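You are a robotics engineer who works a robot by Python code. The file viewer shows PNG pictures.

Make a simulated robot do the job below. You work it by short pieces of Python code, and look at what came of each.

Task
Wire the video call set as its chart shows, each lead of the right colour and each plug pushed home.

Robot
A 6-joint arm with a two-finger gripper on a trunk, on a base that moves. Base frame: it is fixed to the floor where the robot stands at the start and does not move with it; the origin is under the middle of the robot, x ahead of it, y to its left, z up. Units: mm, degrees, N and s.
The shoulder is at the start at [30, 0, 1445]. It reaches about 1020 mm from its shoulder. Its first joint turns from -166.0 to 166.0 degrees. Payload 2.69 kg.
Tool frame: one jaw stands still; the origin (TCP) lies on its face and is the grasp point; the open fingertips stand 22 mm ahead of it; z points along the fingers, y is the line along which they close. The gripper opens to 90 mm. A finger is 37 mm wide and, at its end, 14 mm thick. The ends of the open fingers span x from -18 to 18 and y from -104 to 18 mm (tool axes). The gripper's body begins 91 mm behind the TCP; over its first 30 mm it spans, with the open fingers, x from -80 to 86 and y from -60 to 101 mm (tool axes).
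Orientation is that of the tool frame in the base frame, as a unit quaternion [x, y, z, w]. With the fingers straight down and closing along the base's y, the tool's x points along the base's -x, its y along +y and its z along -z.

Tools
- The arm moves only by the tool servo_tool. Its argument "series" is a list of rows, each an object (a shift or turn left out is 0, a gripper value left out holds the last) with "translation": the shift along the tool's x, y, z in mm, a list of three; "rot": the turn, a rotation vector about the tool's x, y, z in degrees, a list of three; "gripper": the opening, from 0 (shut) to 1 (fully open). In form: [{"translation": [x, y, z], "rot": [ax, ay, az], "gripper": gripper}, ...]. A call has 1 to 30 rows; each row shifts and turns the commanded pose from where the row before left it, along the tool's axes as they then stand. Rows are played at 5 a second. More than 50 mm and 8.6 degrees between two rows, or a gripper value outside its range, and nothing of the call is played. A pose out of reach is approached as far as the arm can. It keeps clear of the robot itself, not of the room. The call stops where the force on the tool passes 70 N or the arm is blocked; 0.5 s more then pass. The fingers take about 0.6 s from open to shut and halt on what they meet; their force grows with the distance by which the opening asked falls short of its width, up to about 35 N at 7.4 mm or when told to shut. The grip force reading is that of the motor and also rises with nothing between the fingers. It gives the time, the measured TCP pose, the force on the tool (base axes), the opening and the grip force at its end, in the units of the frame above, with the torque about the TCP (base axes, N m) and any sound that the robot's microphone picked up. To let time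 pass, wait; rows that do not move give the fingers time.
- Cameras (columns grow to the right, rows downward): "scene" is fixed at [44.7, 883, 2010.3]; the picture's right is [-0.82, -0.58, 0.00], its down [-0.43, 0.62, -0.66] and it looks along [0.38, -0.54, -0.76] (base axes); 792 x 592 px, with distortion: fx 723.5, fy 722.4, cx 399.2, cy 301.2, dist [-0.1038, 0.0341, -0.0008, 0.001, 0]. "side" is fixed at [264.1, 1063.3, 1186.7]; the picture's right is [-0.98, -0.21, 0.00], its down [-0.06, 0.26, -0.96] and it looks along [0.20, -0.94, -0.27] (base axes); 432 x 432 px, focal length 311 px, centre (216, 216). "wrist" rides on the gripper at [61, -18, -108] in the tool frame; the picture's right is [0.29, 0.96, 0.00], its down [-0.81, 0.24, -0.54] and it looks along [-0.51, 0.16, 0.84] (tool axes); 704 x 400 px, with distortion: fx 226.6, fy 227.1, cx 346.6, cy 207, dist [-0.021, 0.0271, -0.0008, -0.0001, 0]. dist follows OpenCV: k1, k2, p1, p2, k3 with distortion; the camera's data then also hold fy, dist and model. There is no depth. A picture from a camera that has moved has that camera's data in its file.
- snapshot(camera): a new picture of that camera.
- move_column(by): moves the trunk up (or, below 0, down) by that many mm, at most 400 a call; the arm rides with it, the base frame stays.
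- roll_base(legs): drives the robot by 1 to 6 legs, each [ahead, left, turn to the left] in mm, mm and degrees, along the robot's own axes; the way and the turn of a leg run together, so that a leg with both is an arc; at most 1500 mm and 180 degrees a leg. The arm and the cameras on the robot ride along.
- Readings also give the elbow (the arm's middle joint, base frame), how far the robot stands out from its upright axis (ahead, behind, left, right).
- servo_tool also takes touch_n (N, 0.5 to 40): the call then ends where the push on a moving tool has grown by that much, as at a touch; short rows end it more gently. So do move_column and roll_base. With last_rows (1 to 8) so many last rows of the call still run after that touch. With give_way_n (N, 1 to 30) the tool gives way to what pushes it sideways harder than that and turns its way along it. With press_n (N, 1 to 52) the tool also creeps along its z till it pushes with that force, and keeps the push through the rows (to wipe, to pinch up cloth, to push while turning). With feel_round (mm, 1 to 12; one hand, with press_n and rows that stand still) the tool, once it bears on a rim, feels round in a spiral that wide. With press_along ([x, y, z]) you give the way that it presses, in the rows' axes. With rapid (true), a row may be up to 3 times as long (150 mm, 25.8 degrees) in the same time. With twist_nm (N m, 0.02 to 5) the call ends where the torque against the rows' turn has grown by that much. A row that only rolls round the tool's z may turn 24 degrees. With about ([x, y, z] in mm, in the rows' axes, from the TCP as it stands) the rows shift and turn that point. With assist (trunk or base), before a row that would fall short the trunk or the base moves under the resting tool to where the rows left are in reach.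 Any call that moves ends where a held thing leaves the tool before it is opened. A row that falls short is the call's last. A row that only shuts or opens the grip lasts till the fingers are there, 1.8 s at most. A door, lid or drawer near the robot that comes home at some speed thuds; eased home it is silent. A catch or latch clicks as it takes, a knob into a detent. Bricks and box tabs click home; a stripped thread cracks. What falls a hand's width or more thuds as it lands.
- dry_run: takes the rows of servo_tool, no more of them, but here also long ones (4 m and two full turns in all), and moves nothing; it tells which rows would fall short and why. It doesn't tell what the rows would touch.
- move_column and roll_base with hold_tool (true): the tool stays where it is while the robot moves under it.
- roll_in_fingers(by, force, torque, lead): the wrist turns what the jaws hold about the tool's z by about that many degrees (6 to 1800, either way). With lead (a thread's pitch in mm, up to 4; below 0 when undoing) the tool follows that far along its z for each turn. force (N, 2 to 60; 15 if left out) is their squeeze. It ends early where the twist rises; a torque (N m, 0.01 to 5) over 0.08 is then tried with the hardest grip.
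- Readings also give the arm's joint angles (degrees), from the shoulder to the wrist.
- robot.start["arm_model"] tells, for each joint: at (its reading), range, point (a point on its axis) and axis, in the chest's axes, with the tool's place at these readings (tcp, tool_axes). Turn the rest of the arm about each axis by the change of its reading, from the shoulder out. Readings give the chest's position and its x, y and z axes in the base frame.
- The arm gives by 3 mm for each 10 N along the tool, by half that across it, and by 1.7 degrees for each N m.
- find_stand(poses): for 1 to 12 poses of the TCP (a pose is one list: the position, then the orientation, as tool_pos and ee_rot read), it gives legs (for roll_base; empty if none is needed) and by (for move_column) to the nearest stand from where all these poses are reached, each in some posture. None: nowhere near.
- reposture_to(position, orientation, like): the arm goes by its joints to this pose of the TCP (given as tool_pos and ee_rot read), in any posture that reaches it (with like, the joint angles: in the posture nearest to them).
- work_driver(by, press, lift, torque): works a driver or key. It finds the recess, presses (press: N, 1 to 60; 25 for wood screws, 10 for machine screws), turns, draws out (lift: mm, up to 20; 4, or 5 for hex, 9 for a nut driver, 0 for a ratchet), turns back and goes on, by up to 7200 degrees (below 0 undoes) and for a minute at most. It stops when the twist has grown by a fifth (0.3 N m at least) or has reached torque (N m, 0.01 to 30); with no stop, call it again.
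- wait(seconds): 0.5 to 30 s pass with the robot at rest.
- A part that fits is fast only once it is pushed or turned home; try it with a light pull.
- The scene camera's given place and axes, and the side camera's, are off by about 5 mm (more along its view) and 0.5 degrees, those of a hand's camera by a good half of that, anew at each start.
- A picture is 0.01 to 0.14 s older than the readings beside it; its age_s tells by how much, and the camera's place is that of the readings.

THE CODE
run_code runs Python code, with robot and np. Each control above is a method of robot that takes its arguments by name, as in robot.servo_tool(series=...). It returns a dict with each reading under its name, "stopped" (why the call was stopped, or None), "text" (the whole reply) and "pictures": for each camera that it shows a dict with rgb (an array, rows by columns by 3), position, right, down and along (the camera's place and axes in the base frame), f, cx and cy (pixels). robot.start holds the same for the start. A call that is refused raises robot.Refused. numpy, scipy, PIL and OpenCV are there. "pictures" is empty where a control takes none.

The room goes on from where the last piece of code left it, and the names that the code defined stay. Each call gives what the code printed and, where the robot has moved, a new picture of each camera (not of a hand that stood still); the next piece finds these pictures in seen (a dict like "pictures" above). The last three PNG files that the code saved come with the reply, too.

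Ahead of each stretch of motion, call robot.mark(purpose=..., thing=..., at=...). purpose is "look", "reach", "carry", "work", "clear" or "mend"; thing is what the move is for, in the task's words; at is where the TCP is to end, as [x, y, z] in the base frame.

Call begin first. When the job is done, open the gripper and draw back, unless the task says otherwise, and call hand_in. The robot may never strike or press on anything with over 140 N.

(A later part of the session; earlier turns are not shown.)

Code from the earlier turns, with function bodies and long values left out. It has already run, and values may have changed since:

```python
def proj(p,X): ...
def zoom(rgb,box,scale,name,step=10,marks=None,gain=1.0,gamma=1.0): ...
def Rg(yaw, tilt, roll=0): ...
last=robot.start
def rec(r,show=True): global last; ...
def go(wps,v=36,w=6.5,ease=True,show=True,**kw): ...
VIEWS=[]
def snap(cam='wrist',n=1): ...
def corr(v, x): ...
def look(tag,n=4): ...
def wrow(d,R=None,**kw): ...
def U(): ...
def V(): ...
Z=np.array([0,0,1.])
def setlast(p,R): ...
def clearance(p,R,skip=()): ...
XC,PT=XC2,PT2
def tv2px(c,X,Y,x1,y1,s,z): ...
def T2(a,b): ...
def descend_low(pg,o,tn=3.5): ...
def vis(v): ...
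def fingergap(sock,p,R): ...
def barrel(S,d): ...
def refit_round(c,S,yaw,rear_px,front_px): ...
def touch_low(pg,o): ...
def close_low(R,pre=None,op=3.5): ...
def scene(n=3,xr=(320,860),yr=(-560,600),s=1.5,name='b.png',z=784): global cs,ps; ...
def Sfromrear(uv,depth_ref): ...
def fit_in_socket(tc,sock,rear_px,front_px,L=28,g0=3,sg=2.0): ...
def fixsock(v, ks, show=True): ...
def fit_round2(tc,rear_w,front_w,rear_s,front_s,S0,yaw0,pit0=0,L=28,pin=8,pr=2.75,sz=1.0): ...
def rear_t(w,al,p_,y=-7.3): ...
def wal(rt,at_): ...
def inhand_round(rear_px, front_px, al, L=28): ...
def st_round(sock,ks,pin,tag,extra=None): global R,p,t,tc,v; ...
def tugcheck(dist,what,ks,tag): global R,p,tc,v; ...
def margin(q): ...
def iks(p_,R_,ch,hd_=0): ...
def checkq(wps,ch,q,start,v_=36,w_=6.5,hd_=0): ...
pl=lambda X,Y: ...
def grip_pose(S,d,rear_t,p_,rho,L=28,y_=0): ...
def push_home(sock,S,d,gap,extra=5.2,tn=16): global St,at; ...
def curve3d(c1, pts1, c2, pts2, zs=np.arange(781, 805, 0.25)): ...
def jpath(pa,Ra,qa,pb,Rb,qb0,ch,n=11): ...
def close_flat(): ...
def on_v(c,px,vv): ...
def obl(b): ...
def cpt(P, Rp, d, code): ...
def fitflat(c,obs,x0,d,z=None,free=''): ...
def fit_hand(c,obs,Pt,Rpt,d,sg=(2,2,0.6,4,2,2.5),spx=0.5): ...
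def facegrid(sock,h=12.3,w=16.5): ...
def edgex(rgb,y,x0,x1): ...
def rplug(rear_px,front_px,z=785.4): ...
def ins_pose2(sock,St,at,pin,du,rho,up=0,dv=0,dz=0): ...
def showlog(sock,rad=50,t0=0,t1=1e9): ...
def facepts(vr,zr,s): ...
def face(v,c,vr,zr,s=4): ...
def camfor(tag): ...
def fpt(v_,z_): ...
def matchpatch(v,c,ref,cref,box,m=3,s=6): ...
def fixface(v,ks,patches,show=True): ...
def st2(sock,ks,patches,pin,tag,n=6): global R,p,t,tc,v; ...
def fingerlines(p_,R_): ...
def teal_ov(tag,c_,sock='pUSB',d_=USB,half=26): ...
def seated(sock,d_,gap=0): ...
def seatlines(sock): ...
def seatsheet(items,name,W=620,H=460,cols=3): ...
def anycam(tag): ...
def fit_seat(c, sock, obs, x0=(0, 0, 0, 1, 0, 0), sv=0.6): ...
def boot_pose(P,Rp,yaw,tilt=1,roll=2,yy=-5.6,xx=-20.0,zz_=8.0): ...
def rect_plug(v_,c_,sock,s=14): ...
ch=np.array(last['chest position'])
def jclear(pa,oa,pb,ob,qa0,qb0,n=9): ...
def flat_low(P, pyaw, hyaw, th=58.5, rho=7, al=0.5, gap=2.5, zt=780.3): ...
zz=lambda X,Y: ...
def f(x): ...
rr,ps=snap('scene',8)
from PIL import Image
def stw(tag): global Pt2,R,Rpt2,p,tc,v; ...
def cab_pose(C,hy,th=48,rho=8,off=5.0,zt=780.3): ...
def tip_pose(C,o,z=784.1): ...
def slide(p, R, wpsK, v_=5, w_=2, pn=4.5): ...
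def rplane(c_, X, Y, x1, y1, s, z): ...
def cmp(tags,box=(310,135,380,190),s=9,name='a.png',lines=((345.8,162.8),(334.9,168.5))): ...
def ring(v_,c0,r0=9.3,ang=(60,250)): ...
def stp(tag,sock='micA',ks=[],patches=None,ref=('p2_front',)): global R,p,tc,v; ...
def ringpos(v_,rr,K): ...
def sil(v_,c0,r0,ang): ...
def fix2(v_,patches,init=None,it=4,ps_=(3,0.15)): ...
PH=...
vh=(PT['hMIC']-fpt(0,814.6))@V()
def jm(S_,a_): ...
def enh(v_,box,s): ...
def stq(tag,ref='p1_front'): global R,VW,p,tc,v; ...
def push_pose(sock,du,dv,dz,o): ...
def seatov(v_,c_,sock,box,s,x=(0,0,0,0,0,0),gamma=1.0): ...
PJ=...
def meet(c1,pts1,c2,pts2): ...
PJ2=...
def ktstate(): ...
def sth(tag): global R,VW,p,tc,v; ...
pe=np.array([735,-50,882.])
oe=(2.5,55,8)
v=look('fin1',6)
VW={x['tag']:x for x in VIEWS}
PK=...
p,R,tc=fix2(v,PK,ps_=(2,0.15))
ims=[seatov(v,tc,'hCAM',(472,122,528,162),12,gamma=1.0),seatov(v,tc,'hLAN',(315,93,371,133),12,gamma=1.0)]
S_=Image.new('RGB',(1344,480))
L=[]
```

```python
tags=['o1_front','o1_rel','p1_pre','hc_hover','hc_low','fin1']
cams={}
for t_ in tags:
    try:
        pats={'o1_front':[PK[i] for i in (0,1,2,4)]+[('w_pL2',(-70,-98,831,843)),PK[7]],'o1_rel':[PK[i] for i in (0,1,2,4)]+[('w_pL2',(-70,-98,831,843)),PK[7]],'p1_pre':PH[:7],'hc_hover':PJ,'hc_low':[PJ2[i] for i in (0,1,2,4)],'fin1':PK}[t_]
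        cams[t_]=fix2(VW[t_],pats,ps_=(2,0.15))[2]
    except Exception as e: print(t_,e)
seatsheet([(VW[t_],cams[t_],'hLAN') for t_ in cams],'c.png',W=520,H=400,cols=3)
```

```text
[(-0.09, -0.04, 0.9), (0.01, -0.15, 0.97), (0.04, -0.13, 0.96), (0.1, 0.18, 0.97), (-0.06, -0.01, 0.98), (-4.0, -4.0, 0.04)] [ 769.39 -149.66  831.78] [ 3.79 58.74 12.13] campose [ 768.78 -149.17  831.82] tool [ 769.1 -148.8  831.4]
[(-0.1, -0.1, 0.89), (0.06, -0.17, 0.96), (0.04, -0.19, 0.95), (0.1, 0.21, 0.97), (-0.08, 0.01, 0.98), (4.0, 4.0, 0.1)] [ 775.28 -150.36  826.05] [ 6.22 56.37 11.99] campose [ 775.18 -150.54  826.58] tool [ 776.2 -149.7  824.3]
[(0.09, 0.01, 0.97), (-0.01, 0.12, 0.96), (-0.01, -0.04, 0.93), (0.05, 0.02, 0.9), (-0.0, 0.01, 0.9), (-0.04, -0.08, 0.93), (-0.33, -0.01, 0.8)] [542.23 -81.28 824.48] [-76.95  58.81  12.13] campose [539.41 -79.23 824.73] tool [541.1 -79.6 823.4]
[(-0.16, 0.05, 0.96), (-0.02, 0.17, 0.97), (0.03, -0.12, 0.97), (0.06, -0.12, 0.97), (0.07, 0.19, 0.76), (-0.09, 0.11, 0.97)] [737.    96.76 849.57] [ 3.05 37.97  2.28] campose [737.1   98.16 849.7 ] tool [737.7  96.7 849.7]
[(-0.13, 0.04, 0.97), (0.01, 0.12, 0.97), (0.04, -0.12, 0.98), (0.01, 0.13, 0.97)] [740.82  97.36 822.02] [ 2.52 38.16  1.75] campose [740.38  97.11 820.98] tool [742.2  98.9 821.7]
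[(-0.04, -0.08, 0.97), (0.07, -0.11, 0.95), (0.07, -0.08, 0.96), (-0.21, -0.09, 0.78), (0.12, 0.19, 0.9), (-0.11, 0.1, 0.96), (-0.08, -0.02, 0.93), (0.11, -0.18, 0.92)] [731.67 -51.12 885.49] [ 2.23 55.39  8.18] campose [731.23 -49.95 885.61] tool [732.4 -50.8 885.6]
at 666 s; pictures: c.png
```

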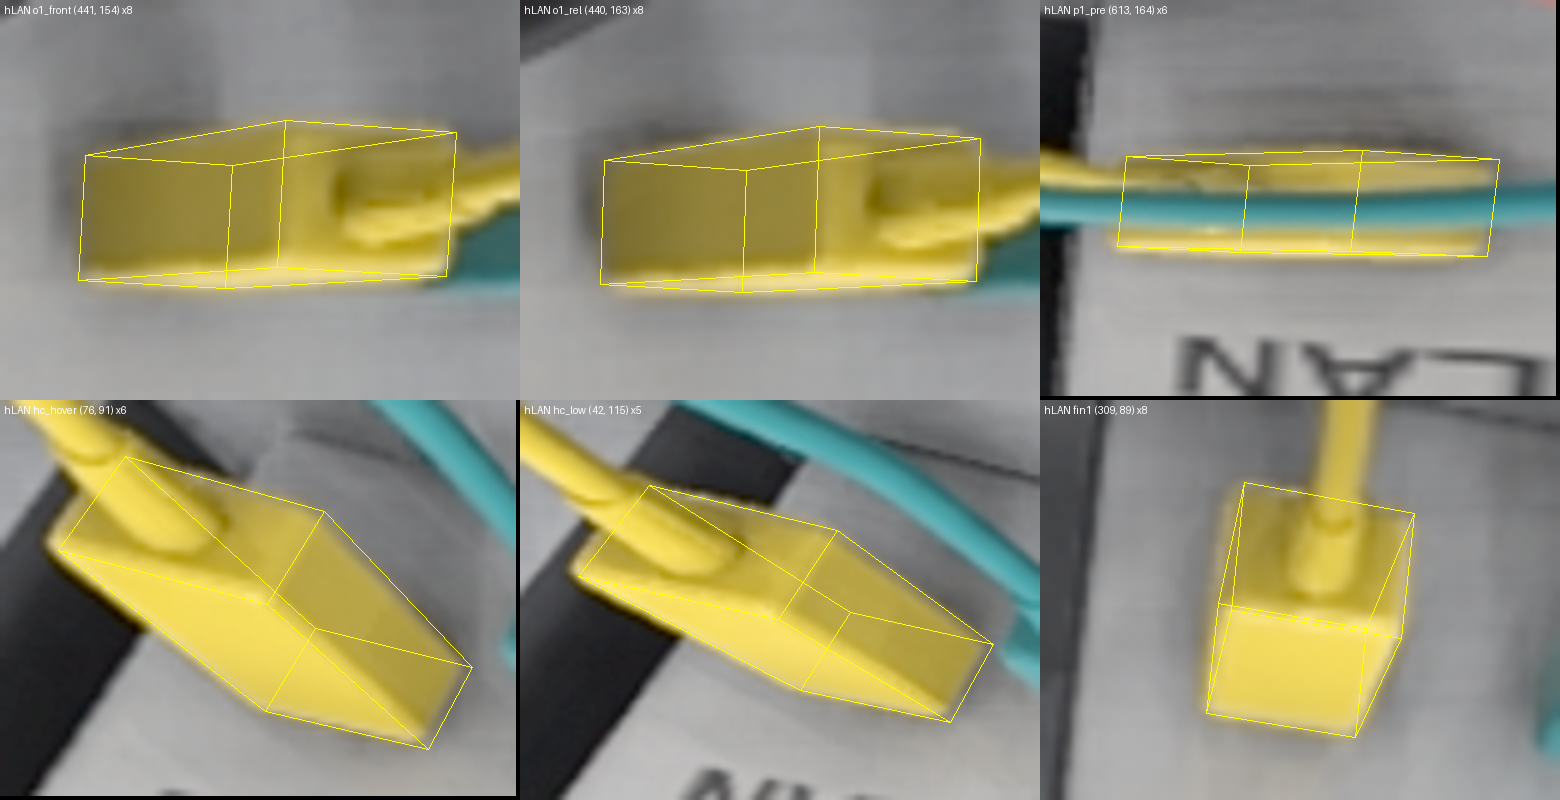

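```python
pe=np.array([748,-345,882.]); oe=(2.5,55,8)
print(clearance(pe,Rg(*oe)))
q0=np.array(last['joint angles'],float); qe=checkq([(pe,oe)],ch,q0,(p,R),v_=80)
setlast(p,R); robot.mark(purpose='look',thing='plugs in PANEL and NETWORK',at=pe.tolist())
r=go([(pe,oe)],v=36)
v=look('fin2',6); VW={x['tag']:x for x in VIEWS}
ims=[face(v,corr(v,XC),(-130,-520),(778,875),3.5)]
Image.fromarray(np.clip(np.vstack(ims),0,255).astype(np.uint8)).save('b.png')
```

```text
[(np.float64(92.0), 'finger', 'boxes'), (np.float64(95.1), 'finger', 'table'), (np.float64(95.2), 'cam', 'table')]
0 [733. -83. 885.   2.  55.   8.] [  1.  44.   0. 126. -10. -46.  12.] 0.0 (np.float64(96.6), 'finger', 'boxes')
1 [ 737. -148.  884.    2.   55.    8.] [ 10.  45.   0. 125. -21. -45.  14.] 0.0 (np.float64(95.5), 'finger', 'boxes')
2 [ 741. -213.  884.    2.   55.    8.] [ 18.  45.   0. 121. -31. -44.  18.] 0.0 (np.float64(94.3), 'finger', 'boxes')
3 [ 744. -277.  883.    2.   55.    8.] [ 25.  47.   0. 116. -42. -42.  23.] 0.0 (np.float64(93.2), 'finger', 'boxes')
4 [ 747. -326.  882.    2.   55.    8.] [ 30.  49.   0. 112. -51. -41.  28.] 0.0 (np.float64(92.4), 'finger', 'boxes')
5 [ 748. -345.  882.    2.   55.    8.] [ 32.  49.   0. 110. -54. -41.  31.] 0.0 (np.float64(92.0), 'finger', 'boxes')
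t 669.4 pos [750.1, -341.5, 882.6] ytr [ 2.28 54.93  7.86] F [0.1, 1.0, 0.8] T [-0.02, 0.01, -0.02] w 9.8 ff 0.1 stop None
   q [32.1, 48.8, 0.0, 109.8, -54.1, -40.8, 30.5]
   > joints allow a turn about the tool's z of: [140.0, -200.0]
   rows 11 err [2.1 3.5 0.6] [-0.22 -0.07 -0.14]
at 669 s; pictures: scene, wrist, side, b.png
```

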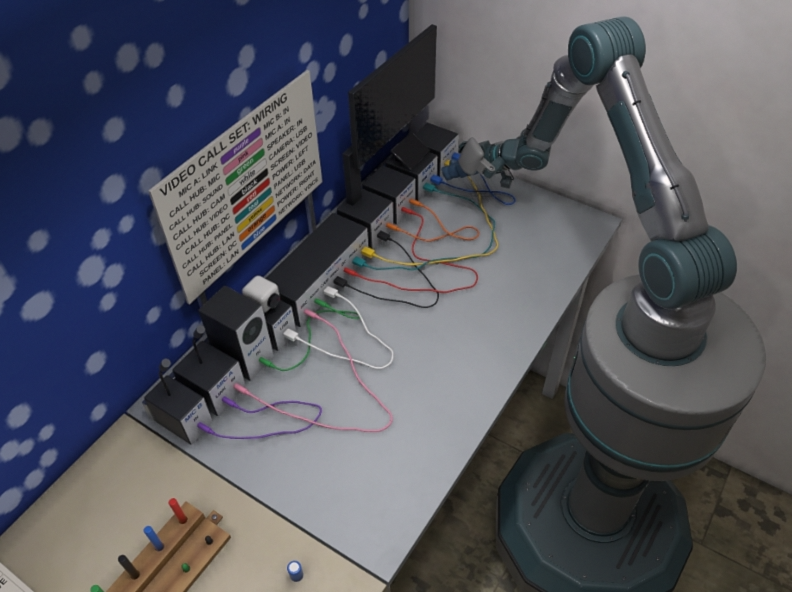

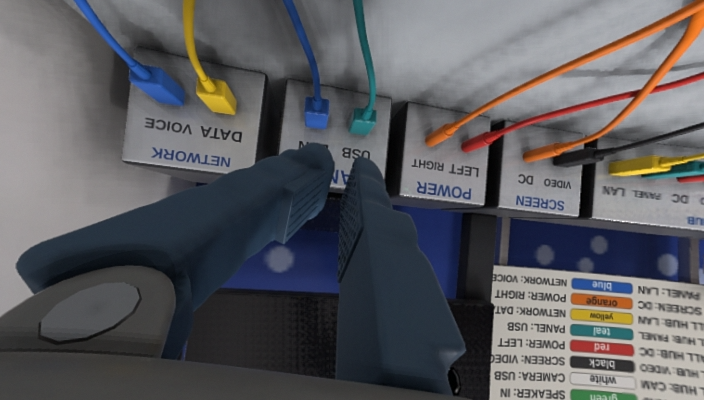

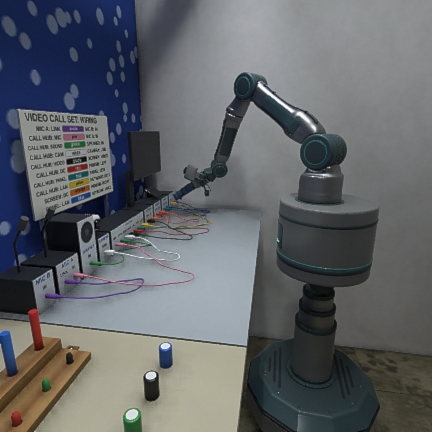

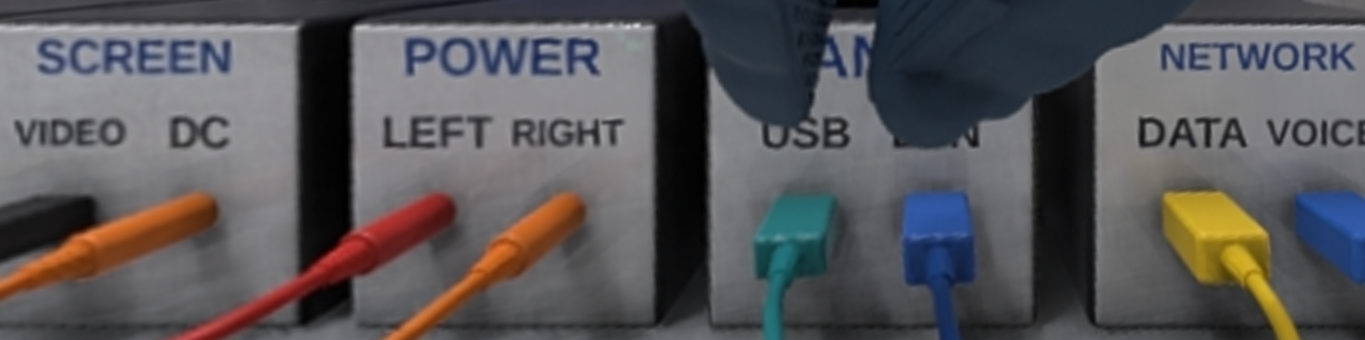

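```python
print({k:round((PT[k]-fpt(0,814.6))@V(),1) for k in ['pL','pR','pUSB','pLAN','DATA','VOICE']})
PL=[('w_pL2',(-175,-197,830,844)),('pLAN3',(-238,-270,830,844)),('pLAN3',(-243,-300,852,866)),('pLAN3',(-275,-308,831,843)),('pUSB1',(-357,-374,830,842)),('pLAN1',(-453,-487,830,844)),('pLAN1',(-460,-500,852,866))]
p,R,tc=fix2(v,PL,ps_=(2,0.15))
seatsheet([(v,tc,k) for k in ['sDC','pL','pR','pUSB','pLAN','DATA','VOICE','sVID']],'c.png',W=420,H=400,cols=4)
```

```text
{'pL': np.float64(-255.2), 'pR': np.float64(-292.3), 'pUSB': np.float64(-360.7), 'pLAN': np.float64(-397.4), 'DATA': np.float64(-471.0), 'VOICE': np.float64(-507.6)}
[(-0.21, 0.06, 0.75), (0.12, -0.02, 0.93), (0.05, 0.04, 0.96), (0.02, -0.0, 0.93), (-0.05, -0.04, 0.95), (-4.0, -1.33, 0.23), (-1.86, 3.31, 0.11)] [ 748.39 -342.79  882.27] [ 2.3  55.02  7.92] campose [ 747.54 -342.79  882.27] tool [ 750.1 -341.5  882.6]
at 669 s; pictures: c.png
```

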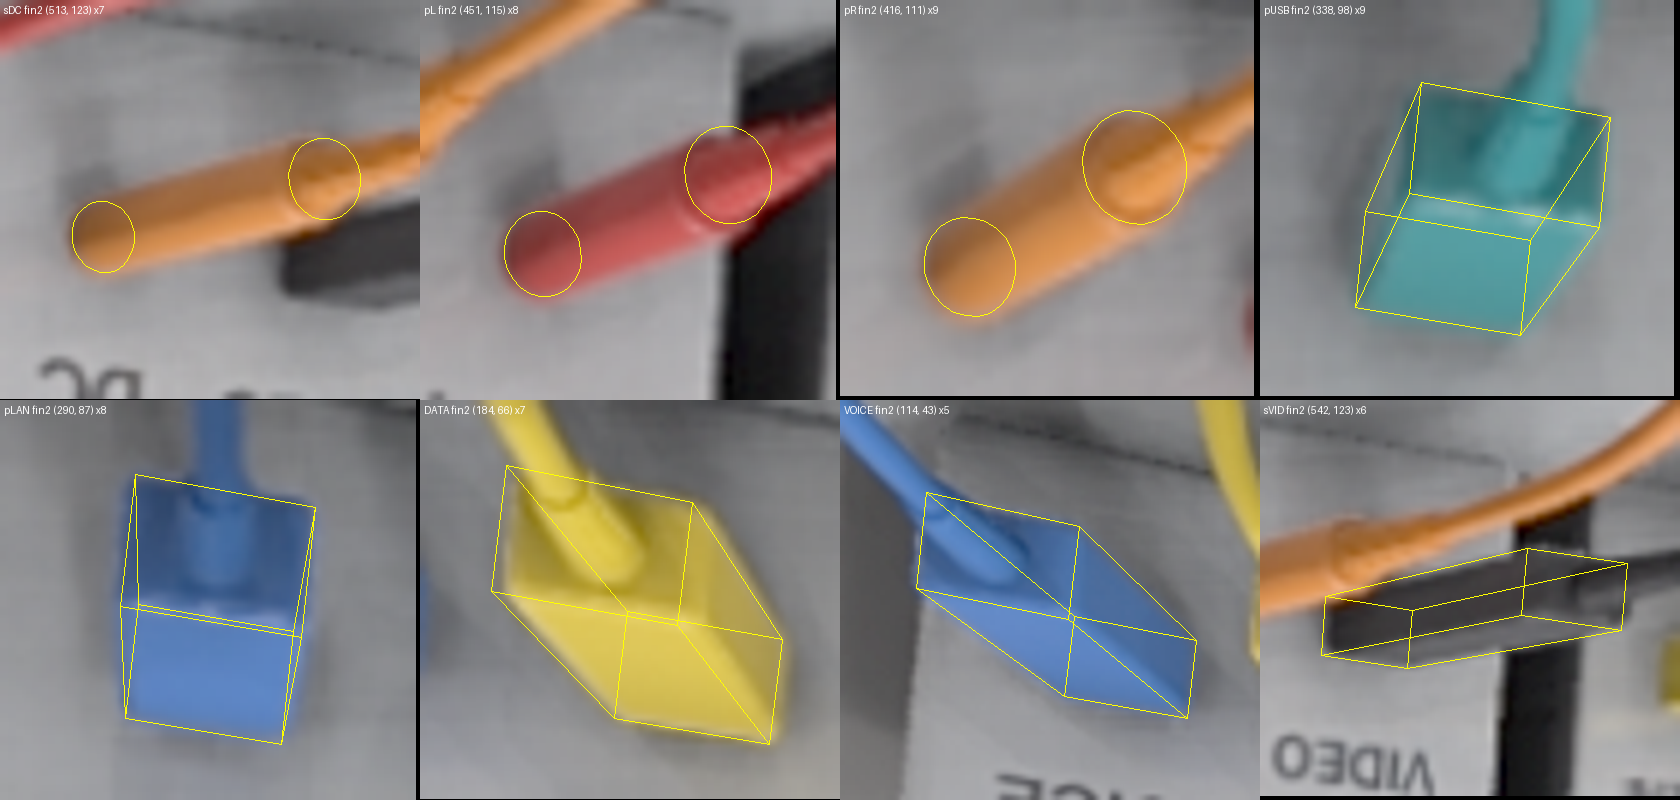

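```python
pe=np.array([635,-270,975.]); oe=(2.5,50,6)
q0=np.array(last['joint angles'],float); qe=checkq([(pe,oe)],ch,q0,(p,R),v_=60)
setlast(p,R); robot.mark(purpose='clear',thing='the wired video call set',at=pe.tolist())
r=go([(p+[-35,22,32],(2.5,53.5,7.4)),(pe,oe,90)],v=34)
scene(8,(330,900),(-560,580),1.35)
rr=snap('scene',8)
zoom(ps['rgb'],(140,60,340,310),4.5,'a.png',step=50)
```

```text
0 [ 732. -333.  895.    2.   54.    8.] [ 32.  46.   0. 114. -53. -40.  29.] 0.0 (np.float64(109.3), 'finger', 'table')
1 [ 700. -312.  921.    2.   53.    7.] [ 31.  40.   0. 121. -52. -40.  28.] 0.0 (np.float64(136.8), 'finger', 'table')
2 [ 669. -292.  948.    2.   51.    7.] [ 31.  33.   0. 128. -52. -38.  28.] 0.0 (np.float64(164.4), 'finger', 'table')
3 [ 645. -276.  967.    2.   50.    6.] [ 30.  28.   0. 132. -53. -37.  28.] 0.0 (np.float64(182.8), 'wrist', 'wall')
4 [ 635. -270.  975.    2.   50.    6.] [ 30.  26.   0. 134. -53. -36.  29.] 0.0 (np.float64(189.7), 'wrist', 'wall')
t 671.1 pos [634.5, -272.7, 975.0] ytr [ 2.61 50.03  6.13] F [0.0, 0.6, 0.3] T [0.02, -0.02, 0.0] w 89.8 ff 0.1 stop None
   q [31.0, 25.9, 0.0, 133.5, -54.9, -36.1, 29.8]
   > joints allow a turn about the tool's z of: [140.0, -200.0]
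   rows 7 err [-0.5 -2.7  0. ] [0.11 0.03 0.13]
at 671 s; pictures: scene, wrist, side, b.png, a.png
```

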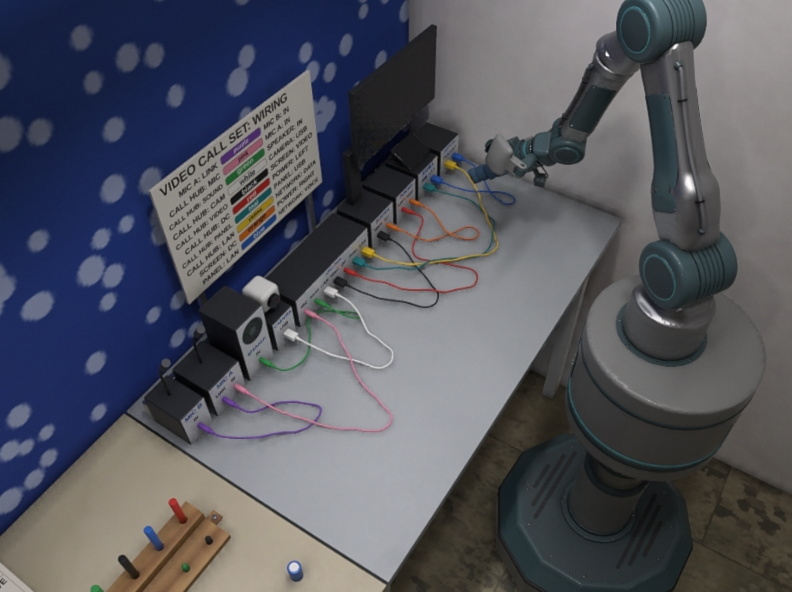

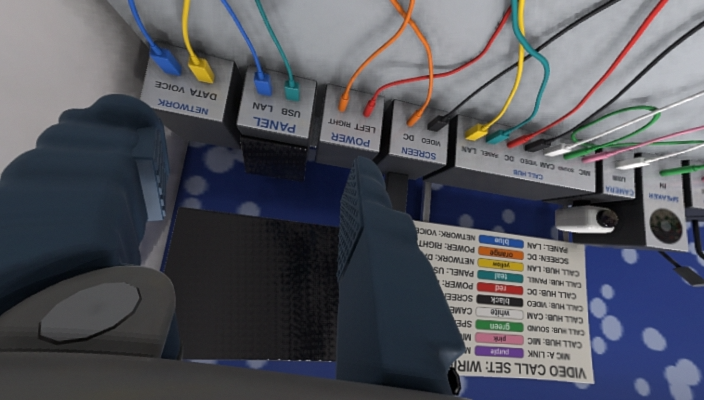

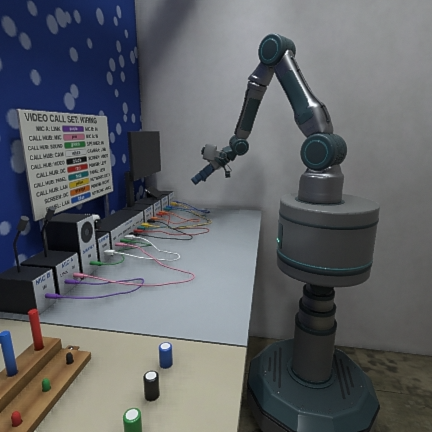

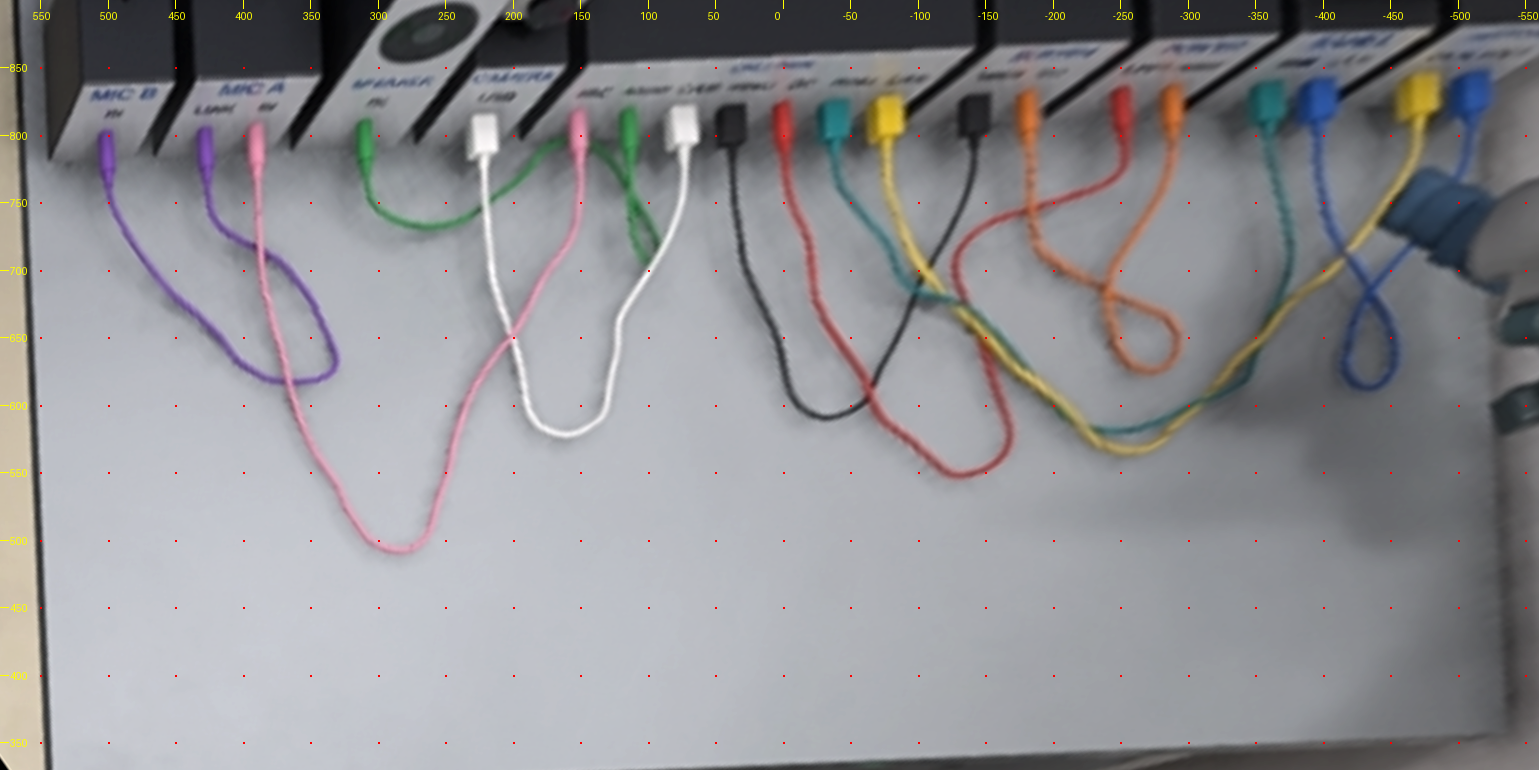

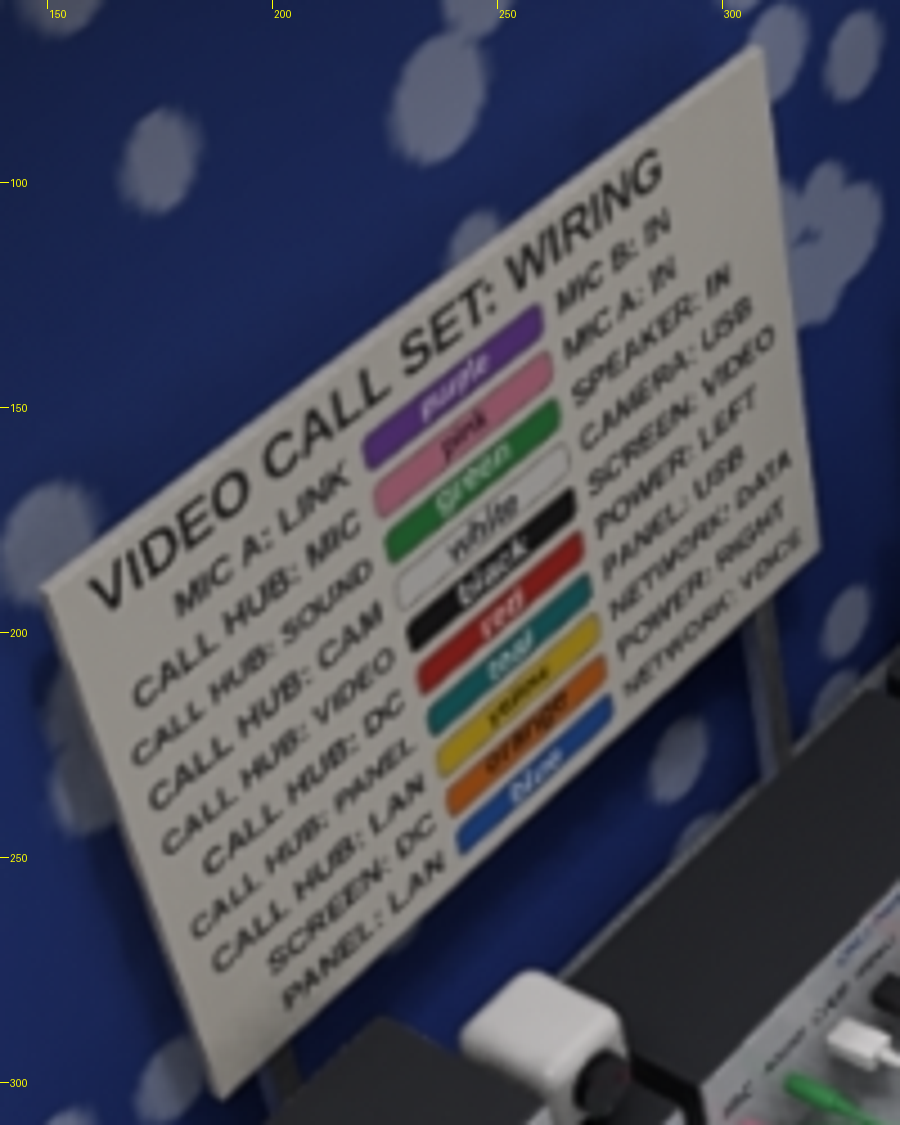

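```python
a0=robot.start['pictures']['scene']['rgb'].astype(float); a1=ps['rgb'].astype(float)
g=a1.mean((0,1))/a0.mean((0,1)); d=np.abs(a1-a0*g).max(2)
S_=np.hstack([a0,np.clip(d*3,0,255)[...,None].repeat(3,2)])
Image.fromarray(S_.astype(np.uint8)).save('a.png')
```

```text
at 671 s; pictures: a.png
```

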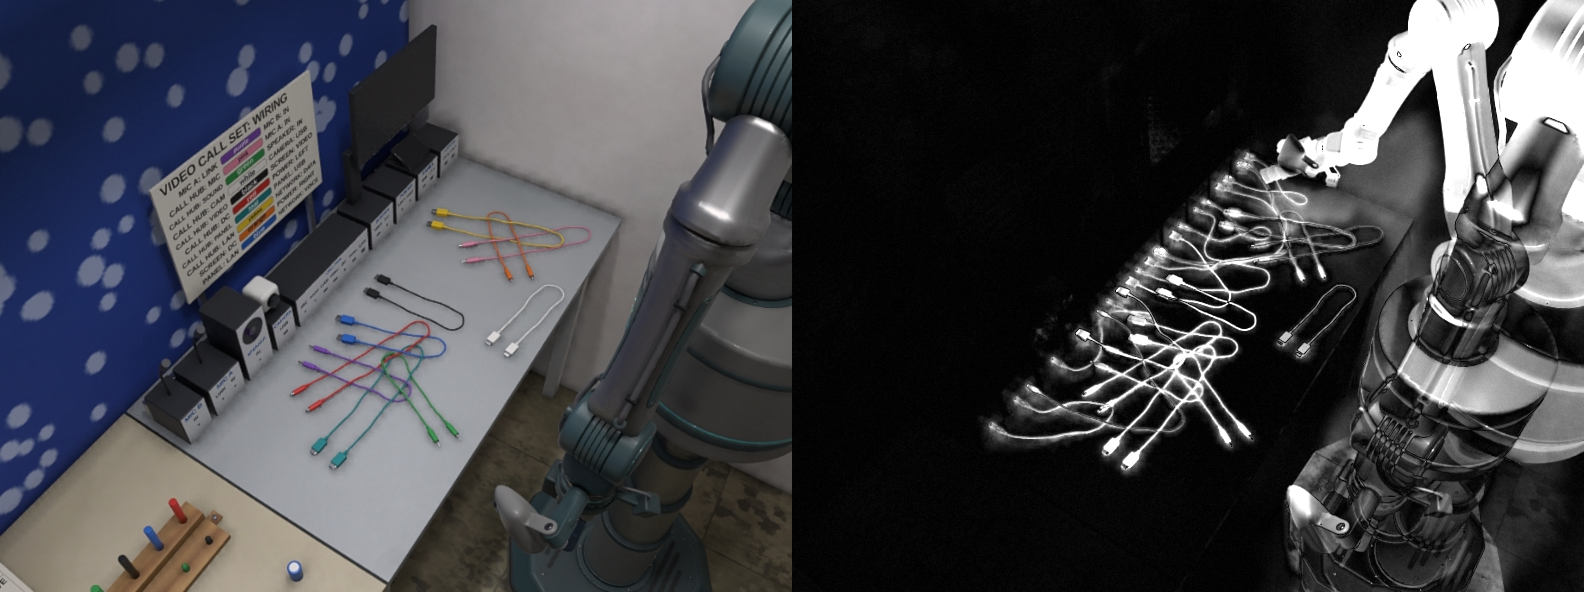

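Request:
hand_in()

```text
Handed in.
```

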